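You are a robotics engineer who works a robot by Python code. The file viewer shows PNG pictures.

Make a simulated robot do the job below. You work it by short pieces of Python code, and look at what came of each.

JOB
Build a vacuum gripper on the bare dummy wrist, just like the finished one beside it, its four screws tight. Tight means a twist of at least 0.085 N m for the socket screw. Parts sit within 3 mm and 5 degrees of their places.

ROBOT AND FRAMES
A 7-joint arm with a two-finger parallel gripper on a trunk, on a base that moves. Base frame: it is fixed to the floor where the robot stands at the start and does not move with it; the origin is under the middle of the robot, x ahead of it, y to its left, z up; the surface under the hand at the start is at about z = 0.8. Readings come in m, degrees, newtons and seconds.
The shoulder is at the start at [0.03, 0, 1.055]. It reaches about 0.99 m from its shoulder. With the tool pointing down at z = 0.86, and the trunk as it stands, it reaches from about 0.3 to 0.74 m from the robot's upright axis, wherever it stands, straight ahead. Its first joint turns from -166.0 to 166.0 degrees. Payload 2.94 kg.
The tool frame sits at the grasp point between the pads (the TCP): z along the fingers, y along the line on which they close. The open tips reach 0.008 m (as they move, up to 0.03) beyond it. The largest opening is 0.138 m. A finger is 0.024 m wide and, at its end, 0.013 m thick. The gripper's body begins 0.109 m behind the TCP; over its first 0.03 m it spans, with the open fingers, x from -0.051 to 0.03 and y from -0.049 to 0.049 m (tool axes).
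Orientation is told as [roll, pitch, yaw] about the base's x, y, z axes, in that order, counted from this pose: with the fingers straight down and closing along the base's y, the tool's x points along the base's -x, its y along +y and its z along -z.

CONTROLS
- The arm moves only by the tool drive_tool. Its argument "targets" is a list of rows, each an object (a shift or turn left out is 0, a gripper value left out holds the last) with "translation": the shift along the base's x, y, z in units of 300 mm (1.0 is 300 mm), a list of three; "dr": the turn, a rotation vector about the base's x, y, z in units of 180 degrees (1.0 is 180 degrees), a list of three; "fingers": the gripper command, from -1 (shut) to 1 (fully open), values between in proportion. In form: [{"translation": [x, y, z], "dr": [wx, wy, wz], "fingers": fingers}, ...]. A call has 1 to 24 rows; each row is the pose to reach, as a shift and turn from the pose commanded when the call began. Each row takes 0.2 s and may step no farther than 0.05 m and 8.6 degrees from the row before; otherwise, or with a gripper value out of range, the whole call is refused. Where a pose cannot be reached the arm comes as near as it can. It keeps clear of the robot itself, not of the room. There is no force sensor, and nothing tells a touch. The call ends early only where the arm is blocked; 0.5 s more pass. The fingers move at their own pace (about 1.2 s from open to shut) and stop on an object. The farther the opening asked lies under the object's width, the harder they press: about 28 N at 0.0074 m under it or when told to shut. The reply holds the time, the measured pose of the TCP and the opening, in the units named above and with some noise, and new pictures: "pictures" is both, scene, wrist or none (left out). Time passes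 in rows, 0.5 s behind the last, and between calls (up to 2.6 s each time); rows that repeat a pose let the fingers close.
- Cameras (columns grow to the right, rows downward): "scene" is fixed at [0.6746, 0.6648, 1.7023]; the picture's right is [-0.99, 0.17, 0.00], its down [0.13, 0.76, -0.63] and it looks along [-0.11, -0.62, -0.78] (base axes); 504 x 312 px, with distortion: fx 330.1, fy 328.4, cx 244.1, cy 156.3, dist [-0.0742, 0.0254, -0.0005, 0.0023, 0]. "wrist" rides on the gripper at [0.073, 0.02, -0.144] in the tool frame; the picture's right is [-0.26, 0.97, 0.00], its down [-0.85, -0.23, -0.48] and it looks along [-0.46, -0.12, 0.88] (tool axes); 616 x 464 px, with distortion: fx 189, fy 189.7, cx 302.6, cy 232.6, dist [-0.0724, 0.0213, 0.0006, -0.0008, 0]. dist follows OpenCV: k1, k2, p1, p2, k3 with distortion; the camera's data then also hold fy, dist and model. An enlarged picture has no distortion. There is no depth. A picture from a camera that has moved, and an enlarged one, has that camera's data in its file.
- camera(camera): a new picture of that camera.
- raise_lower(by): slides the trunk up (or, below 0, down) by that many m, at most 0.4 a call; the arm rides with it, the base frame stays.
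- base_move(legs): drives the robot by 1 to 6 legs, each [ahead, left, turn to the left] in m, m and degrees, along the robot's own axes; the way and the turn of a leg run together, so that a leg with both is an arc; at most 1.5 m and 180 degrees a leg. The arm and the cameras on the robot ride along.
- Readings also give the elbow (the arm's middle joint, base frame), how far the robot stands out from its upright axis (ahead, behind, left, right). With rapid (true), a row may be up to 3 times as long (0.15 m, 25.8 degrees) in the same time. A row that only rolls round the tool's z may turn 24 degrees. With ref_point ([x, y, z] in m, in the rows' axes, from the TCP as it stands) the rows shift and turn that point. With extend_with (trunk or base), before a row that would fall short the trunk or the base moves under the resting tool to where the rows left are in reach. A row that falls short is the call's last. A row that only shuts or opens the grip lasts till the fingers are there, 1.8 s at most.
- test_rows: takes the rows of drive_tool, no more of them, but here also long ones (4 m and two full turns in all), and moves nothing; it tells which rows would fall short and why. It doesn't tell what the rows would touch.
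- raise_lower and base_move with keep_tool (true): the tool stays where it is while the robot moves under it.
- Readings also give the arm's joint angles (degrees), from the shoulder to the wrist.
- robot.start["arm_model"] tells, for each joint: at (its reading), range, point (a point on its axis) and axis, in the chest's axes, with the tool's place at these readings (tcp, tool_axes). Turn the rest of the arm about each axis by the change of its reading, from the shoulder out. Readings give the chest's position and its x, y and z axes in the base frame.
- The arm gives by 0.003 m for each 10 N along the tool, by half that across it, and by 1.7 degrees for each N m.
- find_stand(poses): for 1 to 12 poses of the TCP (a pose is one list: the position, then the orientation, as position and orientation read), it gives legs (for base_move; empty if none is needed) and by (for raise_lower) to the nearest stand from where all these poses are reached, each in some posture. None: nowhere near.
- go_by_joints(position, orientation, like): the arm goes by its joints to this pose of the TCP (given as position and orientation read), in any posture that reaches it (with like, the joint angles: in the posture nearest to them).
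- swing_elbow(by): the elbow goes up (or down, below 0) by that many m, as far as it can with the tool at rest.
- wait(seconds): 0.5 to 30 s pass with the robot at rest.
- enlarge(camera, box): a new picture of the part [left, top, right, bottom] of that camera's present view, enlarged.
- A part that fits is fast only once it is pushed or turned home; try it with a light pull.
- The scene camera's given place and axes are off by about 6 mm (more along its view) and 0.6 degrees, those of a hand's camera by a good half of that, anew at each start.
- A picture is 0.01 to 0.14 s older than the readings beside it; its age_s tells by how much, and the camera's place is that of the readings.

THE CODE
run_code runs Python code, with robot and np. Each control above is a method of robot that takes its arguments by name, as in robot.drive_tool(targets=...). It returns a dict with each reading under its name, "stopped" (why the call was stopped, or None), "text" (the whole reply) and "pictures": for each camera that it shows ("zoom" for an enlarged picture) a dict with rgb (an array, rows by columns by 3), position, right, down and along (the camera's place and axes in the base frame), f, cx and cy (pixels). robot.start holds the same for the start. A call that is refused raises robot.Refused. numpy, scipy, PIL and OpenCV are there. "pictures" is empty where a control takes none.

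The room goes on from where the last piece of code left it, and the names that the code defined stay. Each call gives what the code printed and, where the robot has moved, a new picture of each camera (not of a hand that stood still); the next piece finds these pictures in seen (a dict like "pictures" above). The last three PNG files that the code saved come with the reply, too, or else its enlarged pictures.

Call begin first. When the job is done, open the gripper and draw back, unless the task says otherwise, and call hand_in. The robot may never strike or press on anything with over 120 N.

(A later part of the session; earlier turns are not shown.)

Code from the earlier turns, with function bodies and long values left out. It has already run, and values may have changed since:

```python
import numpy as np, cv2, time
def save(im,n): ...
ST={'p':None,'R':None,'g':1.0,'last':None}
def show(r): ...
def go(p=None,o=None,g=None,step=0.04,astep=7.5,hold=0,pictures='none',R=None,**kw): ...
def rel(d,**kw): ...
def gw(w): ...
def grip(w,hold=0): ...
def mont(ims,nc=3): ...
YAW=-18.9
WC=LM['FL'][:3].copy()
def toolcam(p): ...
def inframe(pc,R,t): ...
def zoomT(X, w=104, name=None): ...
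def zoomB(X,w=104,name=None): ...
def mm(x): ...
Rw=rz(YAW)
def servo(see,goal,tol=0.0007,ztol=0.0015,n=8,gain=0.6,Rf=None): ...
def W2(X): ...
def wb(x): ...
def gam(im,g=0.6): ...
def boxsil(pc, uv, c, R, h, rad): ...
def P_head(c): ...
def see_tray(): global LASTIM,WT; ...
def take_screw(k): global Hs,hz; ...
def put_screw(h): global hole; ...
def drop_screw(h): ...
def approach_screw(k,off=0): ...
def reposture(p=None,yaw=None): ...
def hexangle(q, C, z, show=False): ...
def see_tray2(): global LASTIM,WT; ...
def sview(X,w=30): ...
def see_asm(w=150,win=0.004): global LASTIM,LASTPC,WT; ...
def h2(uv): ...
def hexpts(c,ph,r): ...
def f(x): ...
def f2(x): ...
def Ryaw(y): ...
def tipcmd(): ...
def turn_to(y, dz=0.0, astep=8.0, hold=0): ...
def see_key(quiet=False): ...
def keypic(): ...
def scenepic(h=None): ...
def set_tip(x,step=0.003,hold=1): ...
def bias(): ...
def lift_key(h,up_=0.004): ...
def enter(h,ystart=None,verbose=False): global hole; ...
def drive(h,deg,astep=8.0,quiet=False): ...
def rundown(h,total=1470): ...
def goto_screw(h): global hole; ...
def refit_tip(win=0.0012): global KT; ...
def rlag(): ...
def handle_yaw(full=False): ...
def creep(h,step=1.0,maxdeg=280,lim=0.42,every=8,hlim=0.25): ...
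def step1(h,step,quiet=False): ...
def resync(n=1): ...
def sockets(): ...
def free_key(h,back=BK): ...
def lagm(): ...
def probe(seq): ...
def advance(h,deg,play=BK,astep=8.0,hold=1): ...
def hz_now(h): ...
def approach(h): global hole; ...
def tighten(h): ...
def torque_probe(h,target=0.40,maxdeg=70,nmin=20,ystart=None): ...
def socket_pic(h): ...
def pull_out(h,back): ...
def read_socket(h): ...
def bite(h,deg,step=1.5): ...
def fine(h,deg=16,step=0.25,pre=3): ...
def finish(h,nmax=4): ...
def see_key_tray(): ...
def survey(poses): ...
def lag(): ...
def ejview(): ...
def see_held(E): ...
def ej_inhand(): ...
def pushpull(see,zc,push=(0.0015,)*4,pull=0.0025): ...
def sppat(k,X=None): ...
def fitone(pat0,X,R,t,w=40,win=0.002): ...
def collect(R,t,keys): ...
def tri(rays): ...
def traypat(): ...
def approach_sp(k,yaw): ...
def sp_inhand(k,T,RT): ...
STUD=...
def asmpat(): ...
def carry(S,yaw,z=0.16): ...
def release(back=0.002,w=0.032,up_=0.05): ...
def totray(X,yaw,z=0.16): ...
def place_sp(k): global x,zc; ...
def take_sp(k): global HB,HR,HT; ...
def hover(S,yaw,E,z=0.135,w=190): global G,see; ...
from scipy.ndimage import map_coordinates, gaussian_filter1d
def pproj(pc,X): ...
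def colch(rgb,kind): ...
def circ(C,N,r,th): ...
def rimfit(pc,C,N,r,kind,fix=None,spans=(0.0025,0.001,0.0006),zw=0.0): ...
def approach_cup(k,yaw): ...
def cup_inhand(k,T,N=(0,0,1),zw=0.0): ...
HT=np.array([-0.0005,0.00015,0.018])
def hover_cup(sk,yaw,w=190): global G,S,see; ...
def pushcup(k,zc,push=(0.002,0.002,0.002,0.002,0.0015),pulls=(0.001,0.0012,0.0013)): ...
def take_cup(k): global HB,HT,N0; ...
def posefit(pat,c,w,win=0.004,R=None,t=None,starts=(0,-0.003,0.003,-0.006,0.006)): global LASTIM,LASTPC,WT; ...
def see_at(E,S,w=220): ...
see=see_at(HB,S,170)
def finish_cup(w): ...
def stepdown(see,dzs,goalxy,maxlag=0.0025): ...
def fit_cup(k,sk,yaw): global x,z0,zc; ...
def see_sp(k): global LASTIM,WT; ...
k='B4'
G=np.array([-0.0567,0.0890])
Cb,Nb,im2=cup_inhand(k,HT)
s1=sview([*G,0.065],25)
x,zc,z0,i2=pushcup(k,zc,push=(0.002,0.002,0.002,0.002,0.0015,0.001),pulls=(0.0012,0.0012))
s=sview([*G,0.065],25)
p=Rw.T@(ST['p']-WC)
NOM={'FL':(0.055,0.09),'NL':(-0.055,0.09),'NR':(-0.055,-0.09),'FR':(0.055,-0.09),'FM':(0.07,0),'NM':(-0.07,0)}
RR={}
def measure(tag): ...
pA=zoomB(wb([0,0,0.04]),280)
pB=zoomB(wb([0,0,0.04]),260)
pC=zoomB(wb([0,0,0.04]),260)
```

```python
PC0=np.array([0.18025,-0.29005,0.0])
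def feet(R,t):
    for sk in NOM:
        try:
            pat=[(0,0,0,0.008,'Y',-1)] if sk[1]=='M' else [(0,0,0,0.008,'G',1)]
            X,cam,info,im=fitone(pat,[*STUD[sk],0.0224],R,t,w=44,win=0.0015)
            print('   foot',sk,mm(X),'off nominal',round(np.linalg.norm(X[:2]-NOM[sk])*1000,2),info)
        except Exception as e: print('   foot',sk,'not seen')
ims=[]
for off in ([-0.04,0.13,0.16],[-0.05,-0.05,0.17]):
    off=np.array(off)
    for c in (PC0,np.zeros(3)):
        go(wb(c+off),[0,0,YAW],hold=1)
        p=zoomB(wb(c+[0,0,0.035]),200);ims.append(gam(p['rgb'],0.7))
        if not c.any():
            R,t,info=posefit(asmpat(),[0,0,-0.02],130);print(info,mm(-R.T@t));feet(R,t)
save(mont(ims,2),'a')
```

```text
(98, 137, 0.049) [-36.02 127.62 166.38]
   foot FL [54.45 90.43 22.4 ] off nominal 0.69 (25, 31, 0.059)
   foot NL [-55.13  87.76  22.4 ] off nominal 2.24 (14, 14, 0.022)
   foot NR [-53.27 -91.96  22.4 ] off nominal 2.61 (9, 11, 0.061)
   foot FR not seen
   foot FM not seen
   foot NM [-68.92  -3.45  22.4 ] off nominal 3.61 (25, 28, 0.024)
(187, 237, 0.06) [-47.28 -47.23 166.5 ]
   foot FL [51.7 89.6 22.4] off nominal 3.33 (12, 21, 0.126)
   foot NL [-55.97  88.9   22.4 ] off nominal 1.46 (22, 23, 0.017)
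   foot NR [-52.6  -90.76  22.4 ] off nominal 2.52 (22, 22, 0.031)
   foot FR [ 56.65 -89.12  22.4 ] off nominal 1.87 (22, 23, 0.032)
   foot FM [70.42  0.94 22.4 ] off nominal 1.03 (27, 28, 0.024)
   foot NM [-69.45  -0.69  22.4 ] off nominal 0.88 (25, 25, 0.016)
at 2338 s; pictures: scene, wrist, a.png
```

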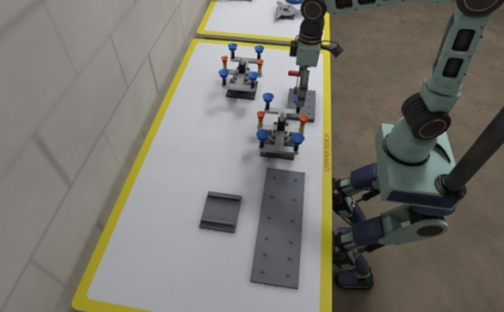

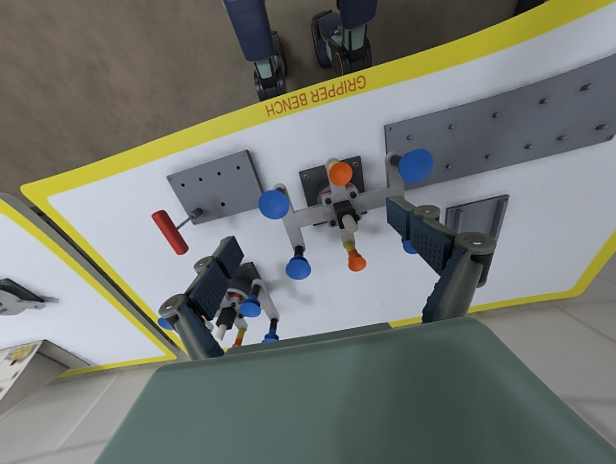

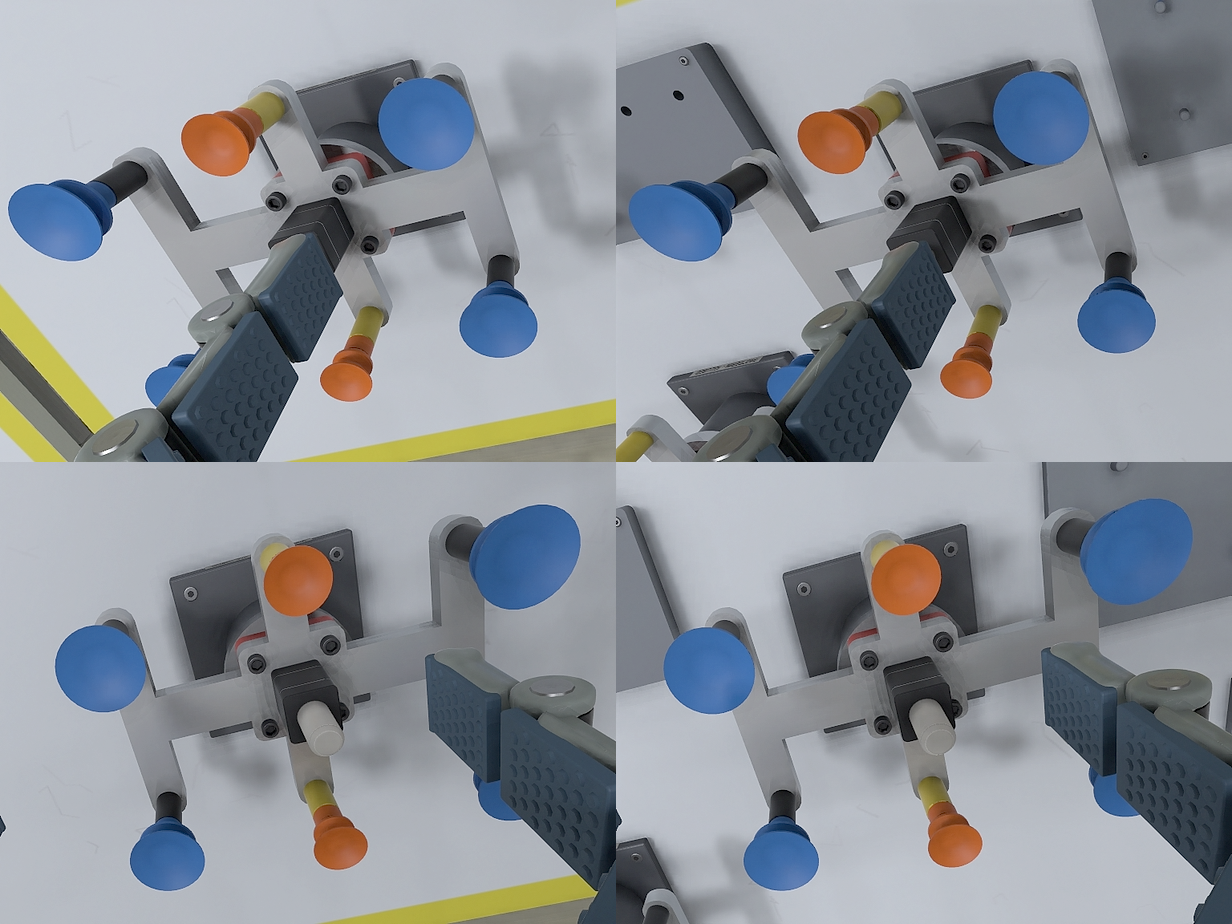

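```python
RIMS={sk:tri(RR[sk]) for sk in RR}
def fullpat(): return asmpat()+[(RIMS[s][0],RIMS[s][1],0.0810,0.014 if s[1]=='M' else 0.02,'O' if s[1]=='M' else 'B',-1) for s in RIMS]
def cyl_lateral(pc,xy,r,zs,kind):
    cam=np.array(pc['position']);d=np.array(xy)-cam[:2];L=np.linalg.norm(d);d/=L;u=np.array([-d[1],d[0]])
    a=pc['rgb'].astype(np.float32)
    ch=cv2.GaussianBlur(-(np.minimum(a[...,0],a[...,1])-a[...,2]) if kind=='Y' else a.mean(2),(0,0),0.8)
    ds=np.linspace(-0.002,0.002,81);out=[]
    rr=r/np.sqrt(1-(r/L)**2)
    for sgn in (-1,1):
        es=[]
        for z in zs:
            P=np.c_[np.array(xy)+sgn*(rr+ds)[:,None]*u,np.full(len(ds),z)]
            uv=pproj(pc,P)
            if (uv<1).any() or (uv[:,0]>614).any() or (uv[:,1]>460).any(): continue
            v=map_coordinates(ch,[uv[:,1],uv[:,0]],order=1);g=np.gradient(gaussian_filter1d(v,1));j=g.argmax()
            if v[-8:].mean()-v[:8].mean()>15 and 2<j<78: es.append(ds[j])
        if len(es)<4 or np.subtract(*np.percentile(es,[75,25]))>0.00025: return None
        out.append(np.median(es))
    return u,(out[1]-out[0])/2,(out[0]+out[1])/2
OBS={sk:[] for sk in NOM};ims=[]
resync()
for pos,yw in [((0.0,0.0,0.15),YAW),((0.09,0.0,0.15),YAW),((0.0,0.10,0.15),YAW-90),((0.0,0.0,0.15),YAW-90),((0.0,0.0,0.15),YAW+90),((0.0,-0.09,0.15),YAW+90),((0.16,0.10,0.15),YAW),((0.15,-0.09,0.15),YAW)]:
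    if abs(yw-ST['last']['orientation'][2])>120: go(wb(pos),[0,0,YAW])
    go(wb(pos),[0,0,yw],hold=1)
    R,t,info=posefit(fullpat(),[0,0,0.03],330);print(pos,round(yw-YAW),info,mm(-R.T@t))
    for sk in NOM:
        X=np.array([*STUD[sk],0.035]);Xt=R@X+t
        cam=R.T@(np.array(LASTPC['position'])-t)
        if np.linalg.norm(cam[:2]-X[:2])<0.09: continue
        try: p=zoomT(Xt,50)
        except Exception: continue
        pc=inframe(toolcam(p),R,t)
        o=cyl_lateral(pc,STUD[sk],0.008,np.linspace(0.025,0.040,9),'Y' if sk[1]=='M' else 'G')
        if o is not None and abs(o[2])<0.0004: OBS[sk].append(o);print('    ',sk,np.round(o[0],2),round(o[1]*1000,2),round(o[2]*1000,2))
for sk in NOM:
    if len(OBS[sk])>1:
        A=np.array([o[0] for o in OBS[sk]]);b=np.array([o[1] for o in OBS[sk]]);d,res,_,sv=np.linalg.lstsq(A,b,rcond=None)
        X=np.array(STUD[sk])+d;print(sk,len(b),np.round(sv,2),'spacer at',mm(X),'off stud',mm(d),'off nominal',round(np.linalg.norm(X-NOM[sk])*1000,2))
```

```text
(0.0, 0.0, 0.15) 0 (456, 772, 0.116) [  1.37  -1.65 153.02]
     FM [0.08 1.  ] -0.43 -0.02
(0.09, 0.0, 0.15) 0 (612, 954, 0.093) [ 87.94  -3.03 153.61]
(0.0, 0.1, 0.15) -90 (474, 727, 0.095) [  0.64  96.99 151.36]
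     NR [ 0.97 -0.25] 0.3 -0.1
     FR [0.99 0.15] -0.6 -0.1
     FM [0.95 0.3 ] -0.1 -0.05
     NM [ 0.9  -0.44] 0.05 0.0
(0.0, 0.0, 0.15) -90 (532, 816, 0.108) [  2.2   -4.92 151.49]
     NR [ 0.92 -0.39] 0.4 -0.05
     FR [0.97 0.24] -0.72 -0.07
     NM [ 0.65 -0.76] 0.03 0.03
(0.0, 0.0, 0.15) 90 (565, 943, 0.124) [  1.54  -2.72 152.25]
     FL [-0.93  0.36] -0.25 -0.05
     FM [-0.71  0.71] -0.08 0.03
     NM [-0.81 -0.59] -0.22 -0.07
(0.0, -0.09, 0.15) 90 (425, 705, 0.12) [  0.25 -92.39 152.28]
     FL [-0.97  0.25] -0.2 -0.05
     NL [-0.99 -0.16] -0.3 -0.15
     FM [-0.9   0.44] 0.0 -0.05
     NM [-0.95 -0.31] -0.15 -0.05
(0.16, 0.1, 0.15) 0 (460, 616, 0.083) [160.2   95.47 152.58]
     NR [ 0.83 -0.56] 0.17 -0.02
     FR [ 0.99 -0.13] -0.25 -0.05
     FM [ 0.99 -0.12] 0.4 -0.05
(0.15, -0.09, 0.15) 0 (412, 538, 0.078) [150.79 -93.71 151.96]
     FL [-0.99 -0.12] -0.74 -0.04
FL 3 [1.7  0.35] spacer at [53.82 92.28] off stud [0.59 1.08] off nominal 2.56
NR 3 [1.72 0.24] spacer at [-52.84 -90.86] off stud [0.43 0.24] off nominal 2.32
FR 3 [1.71 0.27] spacer at [ 56.38 -90.19] off stud [-0.42 -1.29] off nominal 1.4
FM 5 [1.86 1.24] spacer at [70.04  1.11] off stud [ 0.04 -0.29] off nominal 1.11
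NM 4 [1.67 1.1 ] spacer at [-69.81  -1.17] off stud [0.14 0.13] off nominal 1.19
at 2354 s; pictures: scene, wrist, 4850_zoom.png, 4851_zoom.png, 4852_zoom.png
```

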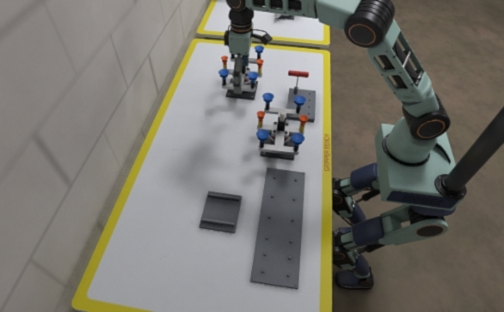

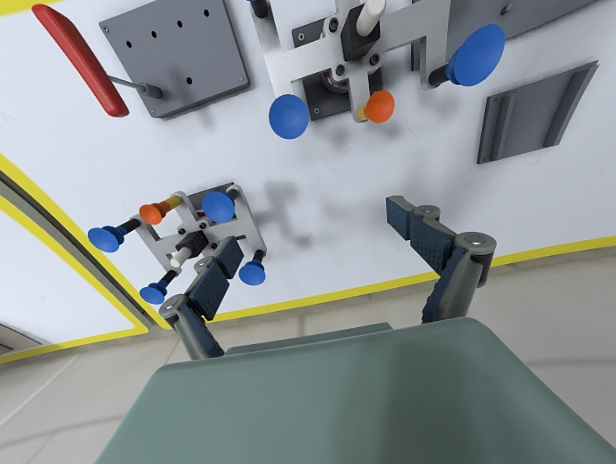

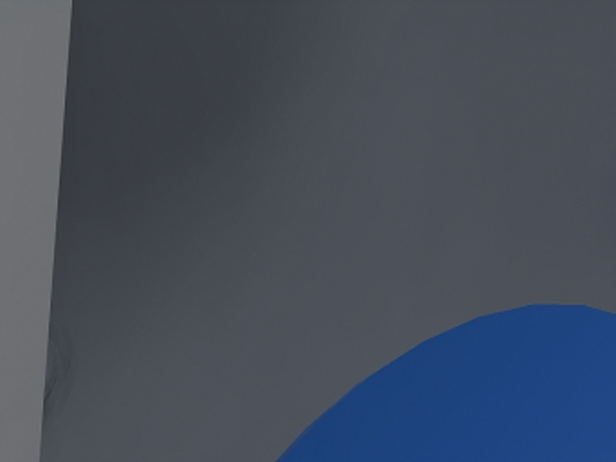

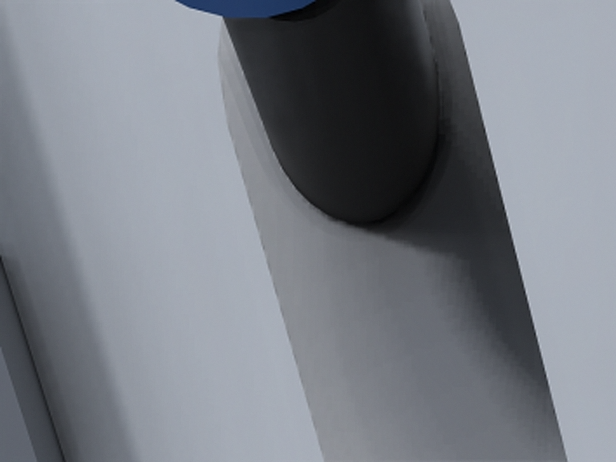

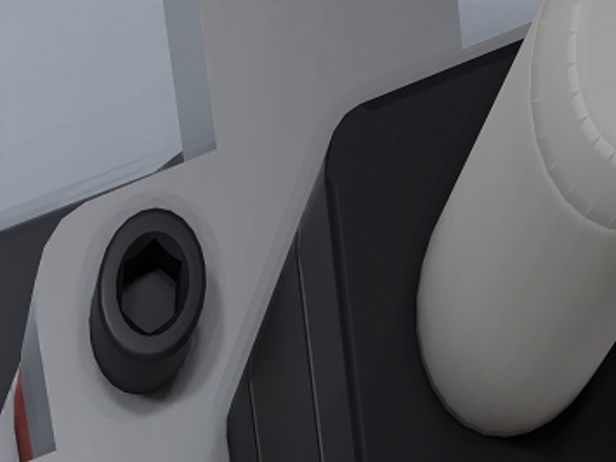

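```python
def repress(xy,ztcp,w,wnear,name):
    global see
    xy=np.array(xy)
    p=Rw.T@(ST['p']-WC)
    go(wb([p[0],p[1],0.17]));go(wb([*xy,0.17]),[0,0,YAW-90],g=gw(w),hold=2);resync()
    go(wb([*xy,ztcp+0.035]),hold=1,step=0.02)
    see=see_at(np.zeros(3),xy,170)
    servo(see,[*xy,ztcp+0.03],tol=0.001,ztol=0.003,n=5)
    _,x=see();rel([0,0,ztcp-x[2]],step=0.01,hold=1,quiet=True)
    ok=servo(see,[*xy,ztcp],tol=0.0005,ztol=0.001,n=8);print(ok)
    grip(wnear,1);r=go(g=-1,hold=2);show(r)
    _,x=see();z0=x[2];c=0
    for dz in [0.001,0.001,-0.002,-0.0025,-0.0025,0.0045]:
        rel([0,0,dz],step=0.004,hold=1,quiet=True);c+=dz
        _,x=see();print('   ',name,'cmd',round(c*1000,1),'moved',round((x[2]-z0)*1000,2))
    grip(w,2);rel([0,0,0.05],step=0.015,quiet=True)
    return gam(sview([*xy,0.06],30)['rgb'],0.7)
ims=[repress((0.0700,0.0012),0.0987,0.042,0.032,'FM')]
ims.append(repress((0.0,-0.0002),0.0992,0.032,0.021,'silencer'))
ims.append(repress((-0.0703,-0.0014),0.0985,0.042,0.032,'NM'))
save(mont(ims,3),'a')
```

```text
held pt [ 70.71  -0.96 132.17] yaw -89.82 (144, 170, 0.059)
held pt [ 68.95   1.86 128.51] yaw -89.81 (127, 158, 0.066)
held pt [ 68.96   1.71 128.73] yaw -89.8 (151, 168, 0.06)
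held pt [ 70.33   0.83 128.91] yaw -89.81 (143, 163, 0.058)
held pt [ 70.33   0.83 128.89] yaw -89.81 (144, 163, 0.061)
held pt [69.39  1.61 98.08] yaw -89.86 (132, 161, 0.07)
held pt [69.15  1.74 98.48] yaw -89.87 (142, 167, 0.065)
held pt [69.32  0.74 98.57] yaw -89.86 (135, 152, 0.06)
held pt [70.26  1.15 98.34] yaw -89.81 (138, 169, 0.06)
True
pos [ 0.4864 -0.1014  0.9678] ori [0.2, 0.2, -108.8] open 0.0274 q [-37.1, 29.4, -54.6, 99.0, 26.3, 65.3, 64.0] stop None
held pt [70.19  1.09 98.48] yaw -89.82 (129, 149, 0.059)
held pt [70.48  1.09 99.88] yaw -89.88 (131, 156, 0.061)
    FM cmd 1.0 moved 1.4
held pt [ 70.69   0.92 100.51] yaw -89.88 (142, 185, 0.06)
    FM cmd 2.0 moved 2.03
held pt [ 70.35   0.77 100.11] yaw -89.93 (138, 175, 0.061)
    FM cmd 0.0 moved 1.63
held pt [70.27  1.06 99.  ] yaw -89.89 (123, 148, 0.06)
    FM cmd -2.5 moved 0.52
held pt [69.82  1.13 98.91] yaw -89.78 (129, 144, 0.057)
    FM cmd -5.0 moved 0.43
held pt [69.93  1.09 98.88] yaw -89.8 (124, 147, 0.061)
    FM cmd -0.5 moved 0.4
held pt [  2.19  -2.45 134.16] yaw -89.82 (215, 289, 0.097)
held pt [ -0.85   0.49 129.19] yaw -89.8 (211, 256, 0.061)
held pt [ -0.7   -0.64 129.3 ] yaw -89.86 (202, 259, 0.08)
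held pt [ -0.7   -0.64 129.29] yaw -89.86 (200, 260, 0.08)
held pt [-1.33 -1.88 98.03] yaw -89.78 (178, 213, 0.063)
held pt [-0.41 -0.66 98.91] yaw -89.79 (168, 207, 0.058)
held pt [ -0.54  -0.58 100.22] yaw -89.7 (169, 220, 0.063)
held pt [ 0.59 -0.45 99.91] yaw -89.76 (170, 215, 0.061)
held pt [ 0.57 -0.55 98.8 ] yaw -89.77 (180, 225, 0.064)
held pt [-0.68  0.48 99.18] yaw -89.72 (171, 218, 0.07)
held pt [-0.59  0.32 98.95] yaw -89.81 (168, 197, 0.062)
held pt [-0.43 -0.83 97.76] yaw -89.79 (175, 200, 0.064)
False
pos [ 0.4186 -0.081   0.9665] ori [0.3, 0.2, -108.7] open 0.0162 q [-46.7, 17.6, -60.0, 113.2, 18.0, 58.9, 67.8] stop None
held pt [-0.39 -0.78 97.65] yaw -89.84 (176, 233, 0.065)
held pt [-0.62 -0.58 98.68] yaw -89.82 (175, 226, 0.062)
    silencer cmd 1.0 moved 1.02
held pt [-0.68 -0.81 99.36] yaw -89.85 (197, 242, 0.059)
    silencer cmd 2.0 moved 1.71
held pt [-0.45 -0.84 98.47] yaw -89.82 (180, 226, 0.06)
    silencer cmd 0.0 moved 0.82
held pt [-0.55 -0.82 97.48] yaw -89.84 (200, 239, 0.059)
    silencer cmd -2.5 moved -0.17
held pt [-0.41 -1.   97.2 ] yaw -89.86 (167, 217, 0.061)
    silencer cmd -5.0 moved -0.45
held pt [-0.38 -0.96 98.18] yaw -89.85 (176, 233, 0.065)
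    silencer cmd -0.5 moved 0.53
held pt [-70.54  -0.65 131.93] yaw -89.87 (205, 247, 0.063)
held pt [-70.11  -1.37 129.7 ] yaw -89.89 (193, 238, 0.061)
held pt [-70.11  -1.37 129.7 ] yaw -89.89 (193, 237, 0.06)
held pt [-70.68  -2.1   97.23] yaw -89.9 (163, 215, 0.076)
held pt [-69.63  -0.74  98.05] yaw -89.9 (163, 217, 0.076)
held pt [-70.75  -0.6   98.51] yaw -89.9 (162, 204, 0.06)
held pt [-70.4   -1.56  99.32] yaw -89.91 (168, 225, 0.079)
True
pos [ 0.3531 -0.0593  0.969 ] ori [-0.1, 0.2, -108.8] open 0.0277 q [-63.0, -0.7, -68.8, 125.1, -0.7, 55.3, 84.0] stop None
held pt [-70.05  -1.43  99.5 ] yaw -89.96 (173, 206, 0.067)
held pt [-70.07  -1.46  99.45] yaw -89.94 (175, 210, 0.064)
    NM cmd 1.0 moved -0.04
held pt [-70.31  -1.37 101.57] yaw -89.94 (174, 220, 0.07)
    NM cmd 2.0 moved 2.07
held pt [-70.57  -1.49  99.44] yaw -89.91 (172, 200, 0.056)
    NM cmd 0.0 moved -0.06
held pt [-70.59  -1.32  99.2 ] yaw -89.9 (159, 199, 0.059)
    NM cmd -2.5 moved -0.3
held pt [-70.63  -1.55  99.07] yaw -89.9 (165, 193, 0.04)
    NM cmd -5.0 moved -0.43
held pt [-70.44  -1.53  98.97] yaw -89.87 (160, 206, 0.061)
    NM cmd -0.5 moved -0.53
at 2402 s; pictures: scene, wrist, a.png
```

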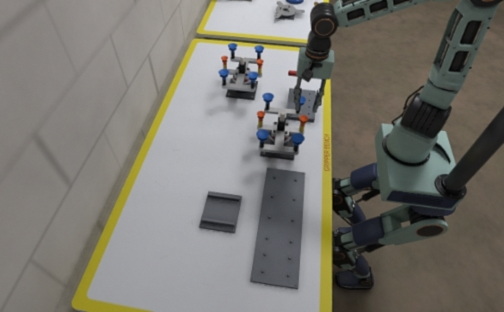

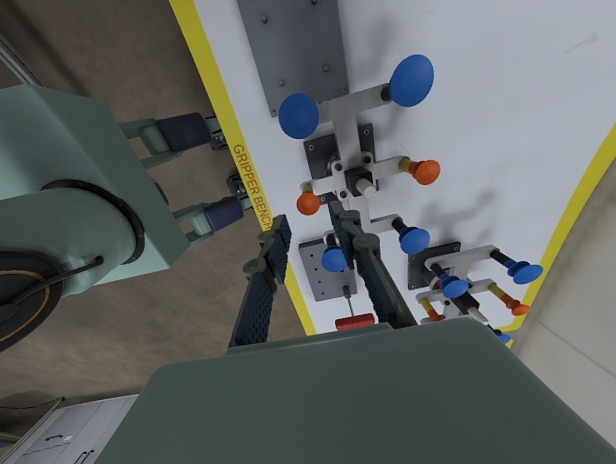

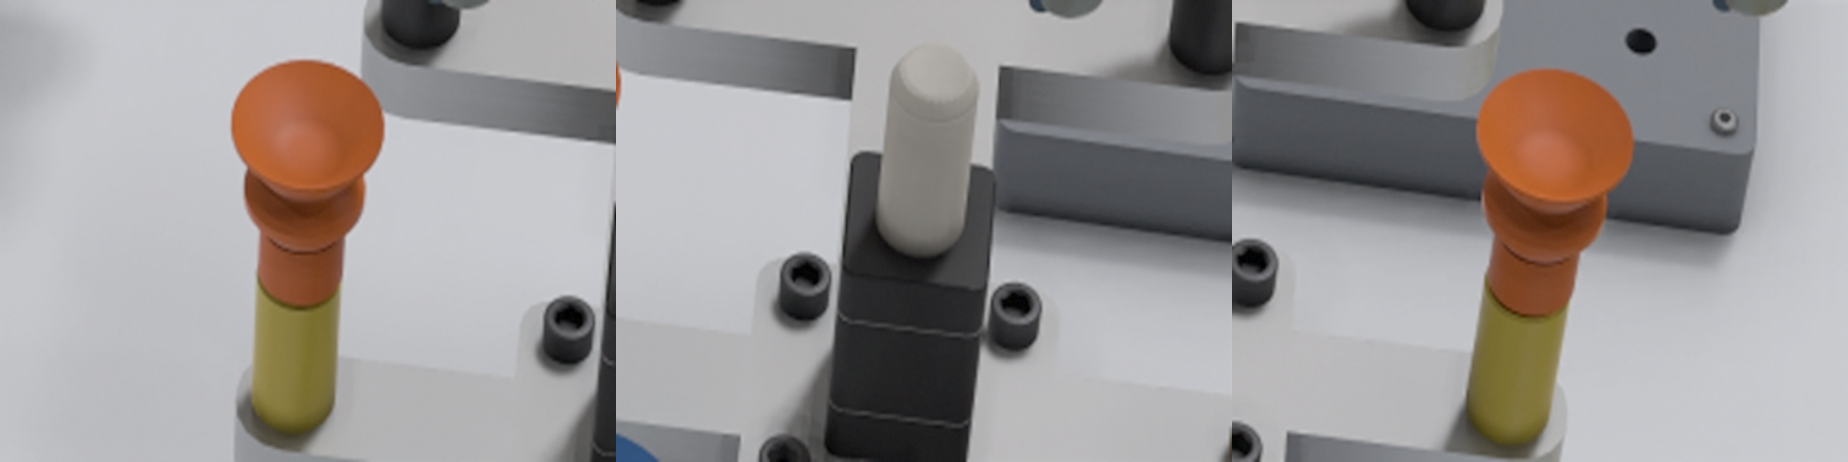

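```python
go(wb([-0.04,0.0,0.22]));r=go([0.46,-0.06,1.16],[0,0,YAW]);reposture([0.48,-0.02,1.16])
def regrip(xy,ztcp,w,wnear,yaw=YAW-90,close=True):
    global see
    xy=np.array(xy)
    p=Rw.T@(ST['p']-WC)
    if np.linalg.norm(p[:2]-xy)>0.005 or p[2]>0.16:
        go(wb([p[0],p[1],max(p[2],0.17)]));go(wb([*xy,0.17]),[0,0,yaw],g=gw(w),hold=2);resync()
    go(wb([*xy,ztcp+0.035]),hold=1,step=0.02)
    see=see_at(np.zeros(3),xy,170)
    servo(see,[*xy,ztcp+0.03],tol=0.001,ztol=0.003,n=5)
    _,x=see();rel([0,0,ztcp-x[2]],step=0.01,hold=1,quiet=True)
    ok=servo(see,[*xy,ztcp],tol=0.0004,ztol=0.001,n=10);print(ok)
import io,contextlib
def quiet(f,*a,**kw):
    b=io.StringIO()
    with contextlib.redirect_stdout(b): o=f(*a,**kw)
    return o
def state(k,tag):
    _,x=quiet(see);R,t=WT
    C,N,im=quiet(cup_inhand,k,np.array([0,0,0.0177]),zw=0)
    s=sview([x[0],x[1],0.052],14)
    print(tag,'tcp',mm(x),'rim in tool',mm(C),np.round(np.degrees(N[:2]),1),'rim world',mm(R.T@(C-t)),'open',ST['last']['opening'])
    im=gam(s['rgb'],0.7).copy();cv2.putText(im,tag,(10,30),0,0.9,(255,0,255),2)
    return im
quiet(regrip,(-0.0703,-0.0014),0.0985,0.042,0.032);show(ST['last'])
k='O1';ims=[state(k,'open')]
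grip(0.032,1);go(g=-1,hold=2);ims.append(state(k,'shut'))
c=0
for dz in [0.001,0.001,0.001]:
    rel([0,0,dz],step=0.004,hold=1,quiet=True);c+=dz;ims.append(state(k,'cmd %.1f'%(c*1000)))
save(mont(ims,3),'a')
```

```text
pos [ 0.48   -0.019   1.1608] ori [0.0, -0.1, -19.0] open 0.0418 q [-5.3, 10.0, 0.2, 80.5, 0.0, 89.4, 5.1] stop None
pos [ 0.353  -0.0602  0.9676] ori [0.2, -0.1, -109.0] open 0.0418 q [-22.9, -0.3, -29.0, 125.4, -0.3, 54.6, 83.5] stop None
open tcp [-70.11  -1.76  98.16] rim in tool [-0.15 -0.13 18.58] [-0.2 -0.5] rim world [-70.17  -1.95  79.58] open 0.0418
shut tcp [-70.13  -1.73  98.25] rim in tool [ 0.11  0.12 17.91] [ 0.4 -0.8] rim world [-69.94  -1.66  80.34] open 0.0278
cmd 1.0 tcp [-70.12  -1.63  99.31] rim in tool [ 0.15  0.13 17.8 ] [ 0.5 -0.8] rim world [-69.93  -1.51  81.51] open 0.0278
cmd 2.0 tcp [-70.21  -1.64 100.31] rim in tool [ 0.15  0.13 17.81] [ 0.4 -0.8] rim world [-69.99  -1.53  82.5 ] open 0.0278
cmd 3.0 tcp [-70.32  -1.64 101.85] rim in tool [ 0.14  0.12 17.84] [ 0.4 -0.8] rim world [-70.1   -1.53  84.01] open 0.0278
at 2424 s; pictures: scene, wrist, a.png
```

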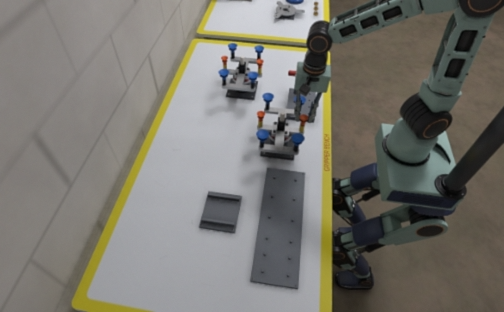

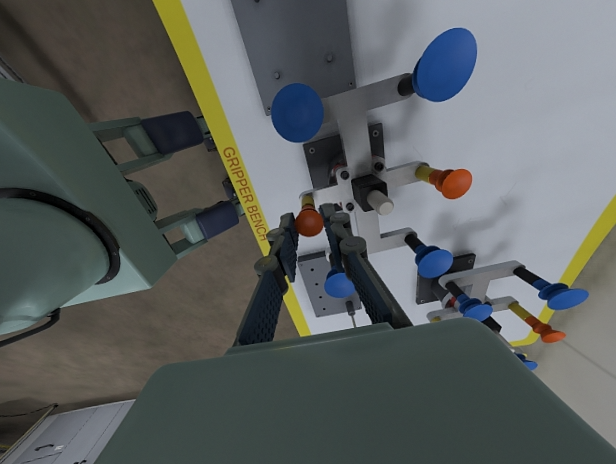

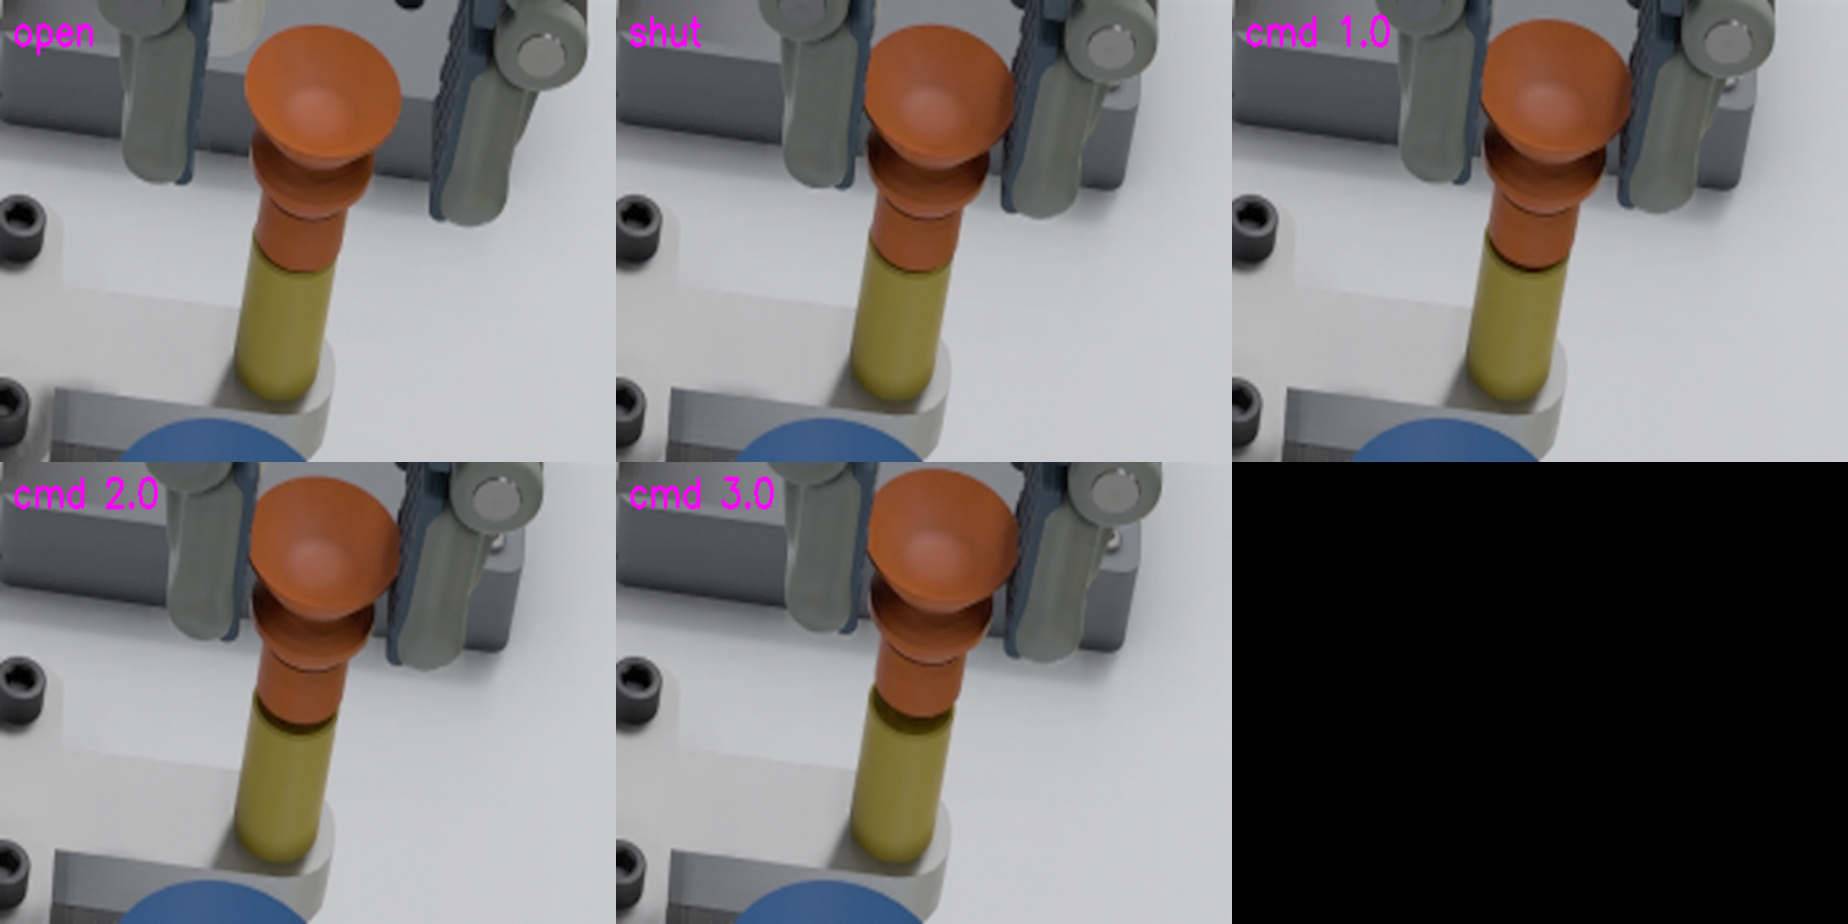

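```python
ims=[]
def mv(dz,tag=None):
    global c
    rel([0,0,dz],step=0.004,hold=1,quiet=True);c+=dz
    return state(k,'cmd %.1f'%(c*1000))
for dz in [-0.002,-0.001,-0.001,-0.001,-0.002,-0.002]: im=mv(dz)
ims.append(im)
for dz in [0.006,0.0012,0.0012]: im=mv(dz)
ims.append(im)
for dz in [-0.0044,0.002]: im=mv(dz)
grip(0.040,2);ims.append(state(k,'released'))
grip(0.033,2);grip(0.0268,3);ims.append(state(k,'light grip'))
for dz in [0.001,0.001,0.001]: im=mv(dz)
ims.append(im)
save(mont(ims,3),'a')
```

```text
cmd 1.0 tcp [-70.88  -1.67 100.72] rim in tool [ 0.18  0.14 17.74] [ 0.5 -0.8] rim world [-70.56  -1.52  82.98] open 0.0278
cmd 0.0 tcp [-70.64  -1.71  99.47] rim in tool [ 0.12  0.13 17.89] [ 0.4 -0.8] rim world [-70.39  -1.62  81.58] open 0.0278
cmd -1.0 tcp [-70.64  -1.69  98.42] rim in tool [ 0.16  0.13 17.78] [ 0.5 -0.8] rim world [-70.38  -1.55  80.64] open 0.0278
cmd -2.0 tcp [-70.18  -1.62  98.63] rim in tool [ 0.12  0.12 17.88] [ 0.4 -0.8] rim world [-69.93  -1.54  80.75] open 0.0278
cmd -4.0 tcp [-70.2   -1.62  98.66] rim in tool [ 0.13  0.13 17.84] [ 0.4 -0.8] rim world [-69.95  -1.52  80.82] open 0.0278
cmd -6.0 tcp [-70.2   -1.61  98.67] rim in tool [ 0.18  0.13 17.73] [ 0.5 -0.9] rim world [-69.95  -1.46  80.94] open 0.0278
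cmd 0.0 tcp [-70.22  -1.63  98.67] rim in tool [ 0.1   0.13 17.9 ] [ 0.4 -0.9] rim world [-69.97  -1.56  80.77] open 0.0278
cmd 1.2 tcp [-70.23  -1.64  98.7 ] rim in tool [ 0.13  0.13 17.84] [ 0.4 -0.8] rim world [-69.98  -1.54  80.87] open 0.0278
cmd 2.4 tcp [-70.18  -1.87  98.54] rim in tool [ 0.15  0.13 17.81] [ 0.5 -0.8] rim world [-69.93  -1.72  80.73] open 0.0278
cmd -2.0 tcp [-70.28  -1.58  98.82] rim in tool [ 0.16  0.13 17.79] [ 0.5 -0.8] rim world [-70.03  -1.45  81.03] open 0.0278
cmd -0.0 tcp [-70.29  -1.7   98.76] rim in tool [ 0.17  0.14 17.77] [ 0.5 -0.8] rim world [-70.03  -1.54  80.99] open 0.0278
released tcp [-71.08  -3.21  98.48] rim in tool [ 1.18  1.01 18.39] [-0.1 -0.1] rim world [-70.1   -2.03  80.09] open 0.04
light grip tcp [-70.26  -2.74  98.49] rim in tool [ 1.19  0.34 17.37] [ 1.  -0.3] rim world [-69.95  -1.55  81.12] open 0.0276
cmd 1.0 tcp [-70.38  -2.79 100.12] rim in tool [ 1.25  0.29 18.95] [ 0.8 -0.4] rim world [-70.13  -1.54  81.17] open 0.0276
cmd 2.0 tcp [-70.46  -2.69 100.4 ] rim in tool [ 1.12  0.36 19.22] [ 1.  -0.4] rim world [-70.1   -1.57  81.18] open 0.0276
cmd 3.0 tcp [-70.12  -2.5  100.84] rim in tool [ 0.87  0.19 19.9 ] [ 0.8 -0.3] rim world [-70.    -1.64  80.93] open 0.0276
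at 2435 s; pictures: scene, wrist, a.png
```

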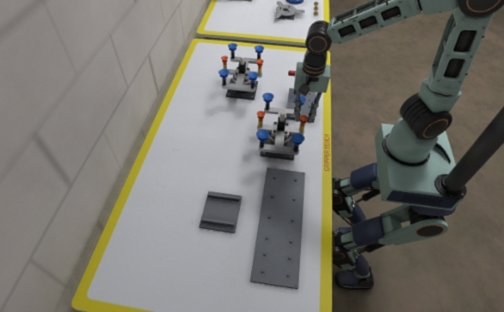

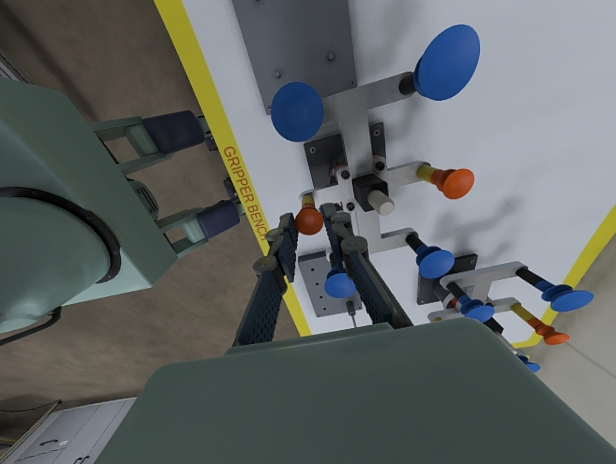

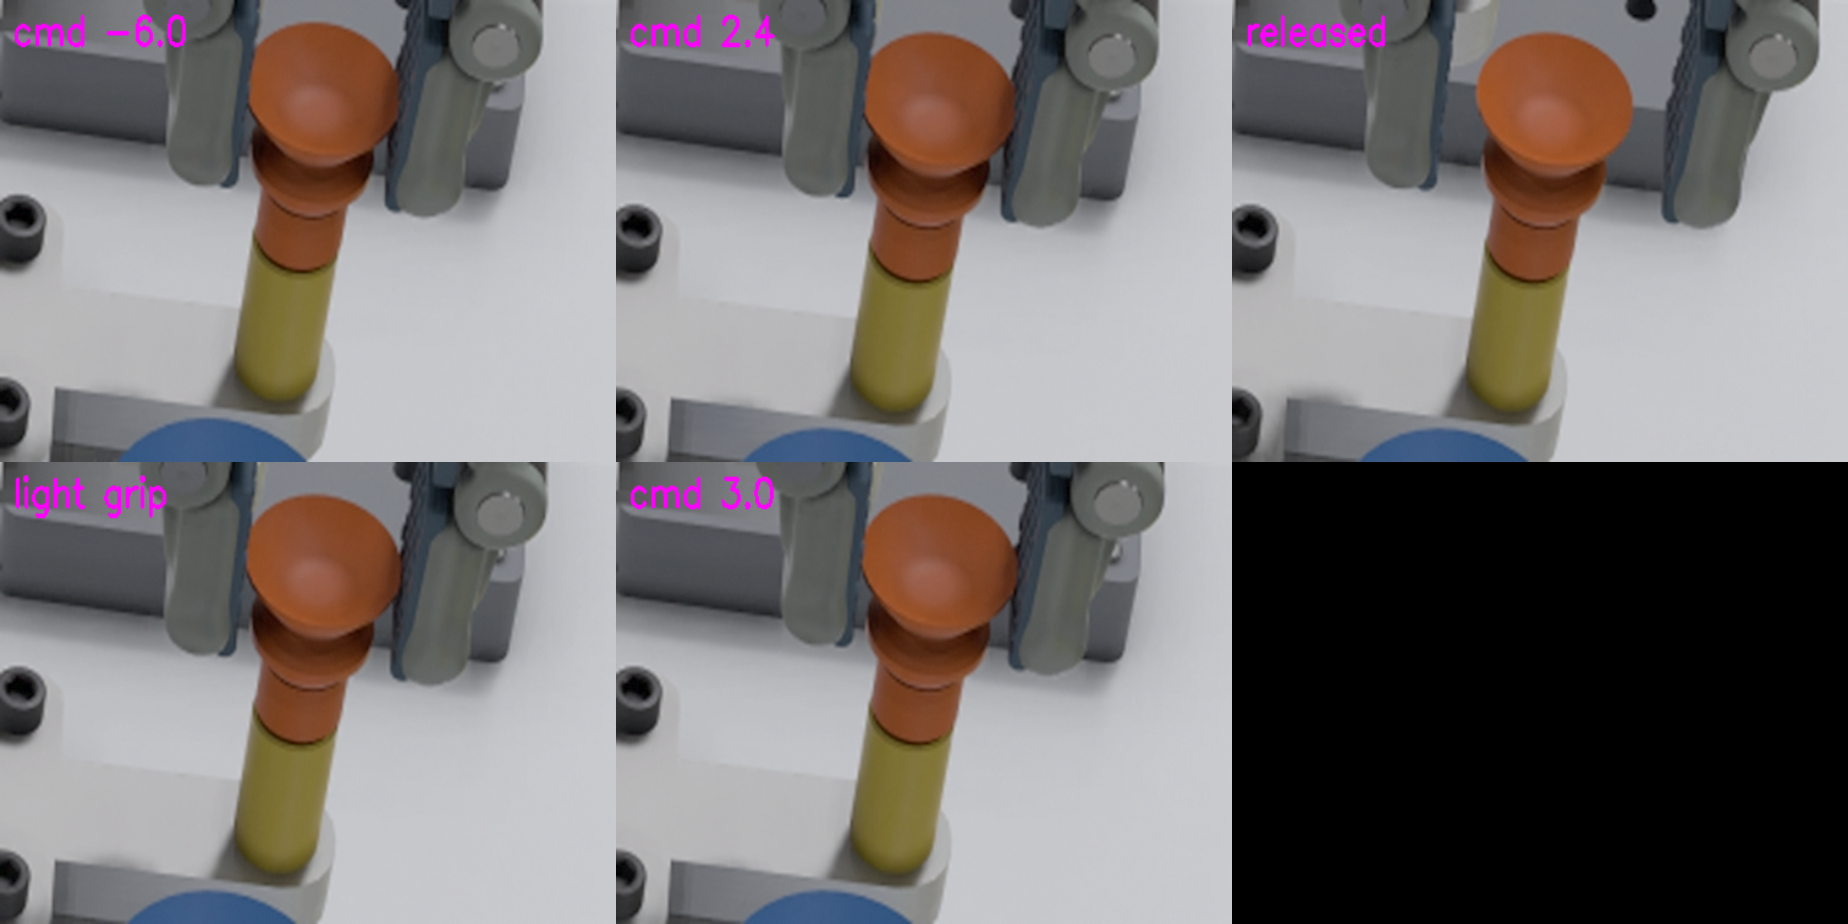

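```python
ims=[state(k,'still')]
grip(0.042,2);ims.append(state(k,'released'))
rel([0,0,0.05],step=0.015,quiet=True)
quiet(regrip,(0.0,-0.0002),0.0992,0.032,0.021);show(ST['last'])
def sstate(tag):
    _,x=quiet(see)
    s=sview([0,0,0.045],22)
    print(tag,'tcp',mm(x),'open',ST['last']['opening'])
    im=gam(s['rgb'],0.55).copy();cv2.putText(im,tag,(10,30),0,0.9,(255,0,255),2)
    return im,x
im,x=sstate('open');ims=[im]
grip(0.021,2);grip(0.013,2);go(g=-1,hold=2);im,x=sstate('shut');zs=x[2];ims.append(im)
c=0
for dz in [0.001,0.001,0.001,0.001,0.001]:
    rel([0,0,dz],step=0.004,hold=1,quiet=True);c+=dz;im,x=sstate('cmd %.1f'%(c*1000))
ims.append(im)
save(mont(ims,3),'a')
```

```text
still tcp [-70.12  -2.51 100.84] rim in tool [ 0.87  0.19 19.89] [ 0.8 -0.3] rim world [-70.    -1.64  80.94] open 0.0276
released tcp [-71.05  -2.66 101.83] rim in tool [ 0.61  1.15 21.99] [-0.3 -0. ] rim world [-69.98  -2.05  79.84] open 0.0416
pos [ 0.4192 -0.0815  0.9684] ori [0.1, 0.0, -108.8] open 0.0317 q [-22.6, 11.6, -30.7, 112.9, 7.1, 57.3, 78.0] stop None
open tcp [ 0.23 -0.47 98.24] open 0.0317
shut tcp [-0.03 -0.5  98.13] open 0.0162
cmd 1.0 tcp [-0.06 -0.51 98.18] open 0.0162
cmd 2.0 tcp [-0.04 -0.54 98.03] open 0.0162
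cmd 3.0 tcp [  0.38  -0.46 101.26] open 0.0162
cmd 4.0 tcp [  0.39  -0.47 102.35] open 0.0162
cmd 5.0 tcp [  0.56  -0.42 103.39] open 0.0162
at 2450 s; pictures: scene, wrist, a.png
```

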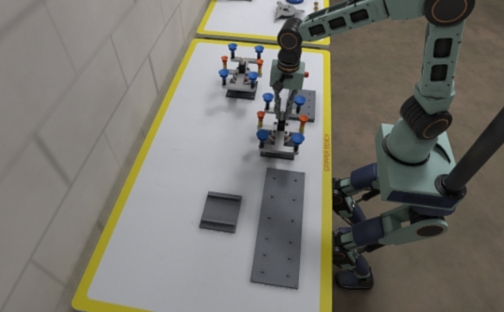

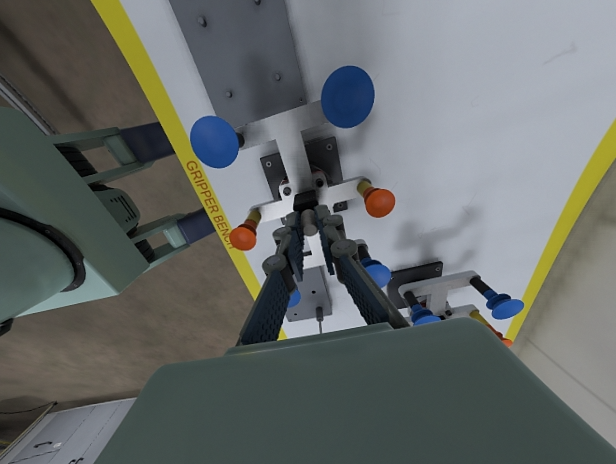

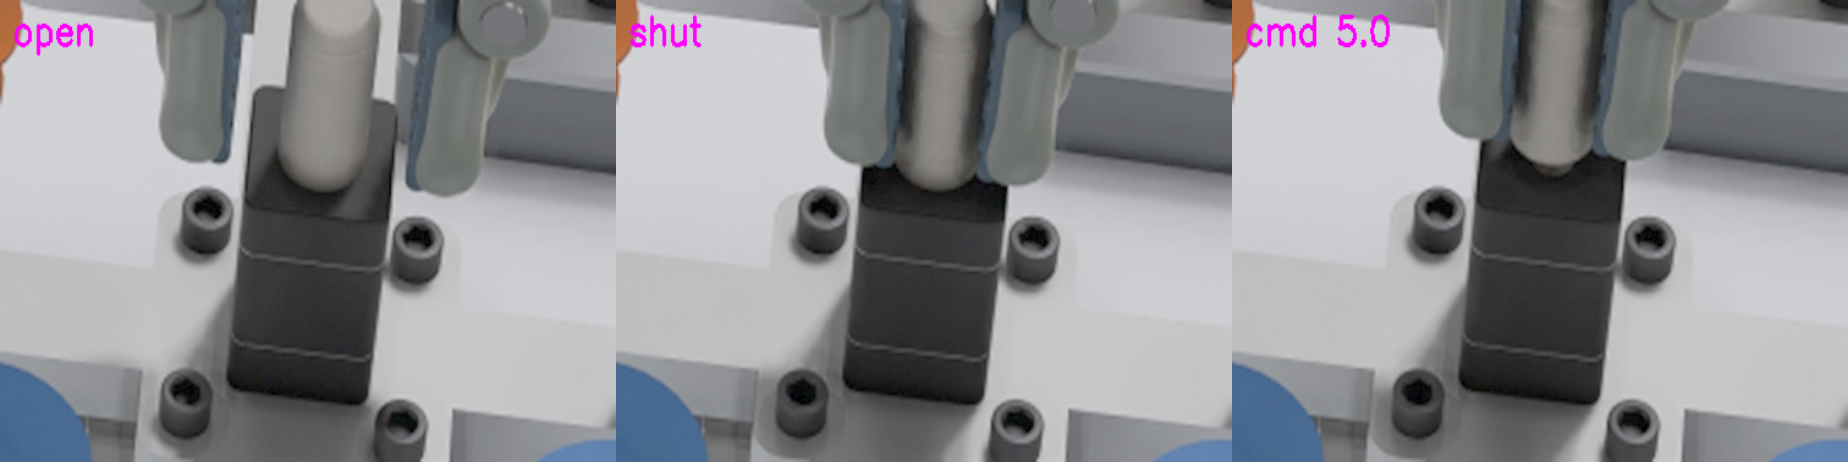

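```python
ims=[]
rel(Rw@[-0.0004,0.0001,-0.002],step=0.004,hold=1,quiet=True);c-=0.002;im,x=sstate('cmd %.1f'%(c*1000))
for dz in [-0.002,-0.001,-0.001,-0.001,-0.002,0.002,0.002,0.0013,-0.0028,0.0012]:
    rel([0,0,dz],step=0.004,hold=1,quiet=True);c+=dz;im,x=sstate('cmd %.1f'%(c*1000))
ims.append(im)
grip(0.030,2);im,x=sstate('released');ims.append(im)
save(mont(ims,2),'a')
```

```text
cmd 3.0 tcp [  0.23  -0.44 102.15] open 0.0162
cmd 1.0 tcp [ 0.4  -0.14 99.34] open 0.0162
cmd 0.0 tcp [ 0.3  -0.4  98.56] open 0.0162
cmd -1.0 tcp [-0.12 -0.65 97.76] open 0.0162
cmd -2.0 tcp [-0.18 -0.43 98.33] open 0.0162
cmd -4.0 tcp [-0.06 -0.55 98.03] open 0.0162
cmd -2.0 tcp [ 0.02 -0.56 97.91] open 0.0162
cmd 0.0 tcp [ 0.1  -0.37 98.1 ] open 0.0162
cmd 1.3 tcp [ 0.21 -0.36 98.17] open 0.0162
cmd -1.5 tcp [ 0.02 -0.33 98.23] open 0.0162
cmd -0.3 tcp [ 0.14 -0.34 98.13] open 0.0162
released tcp [ 1.17 -0.19 98.2 ] open 0.0295
at 2457 s; pictures: scene, wrist, a.png
```

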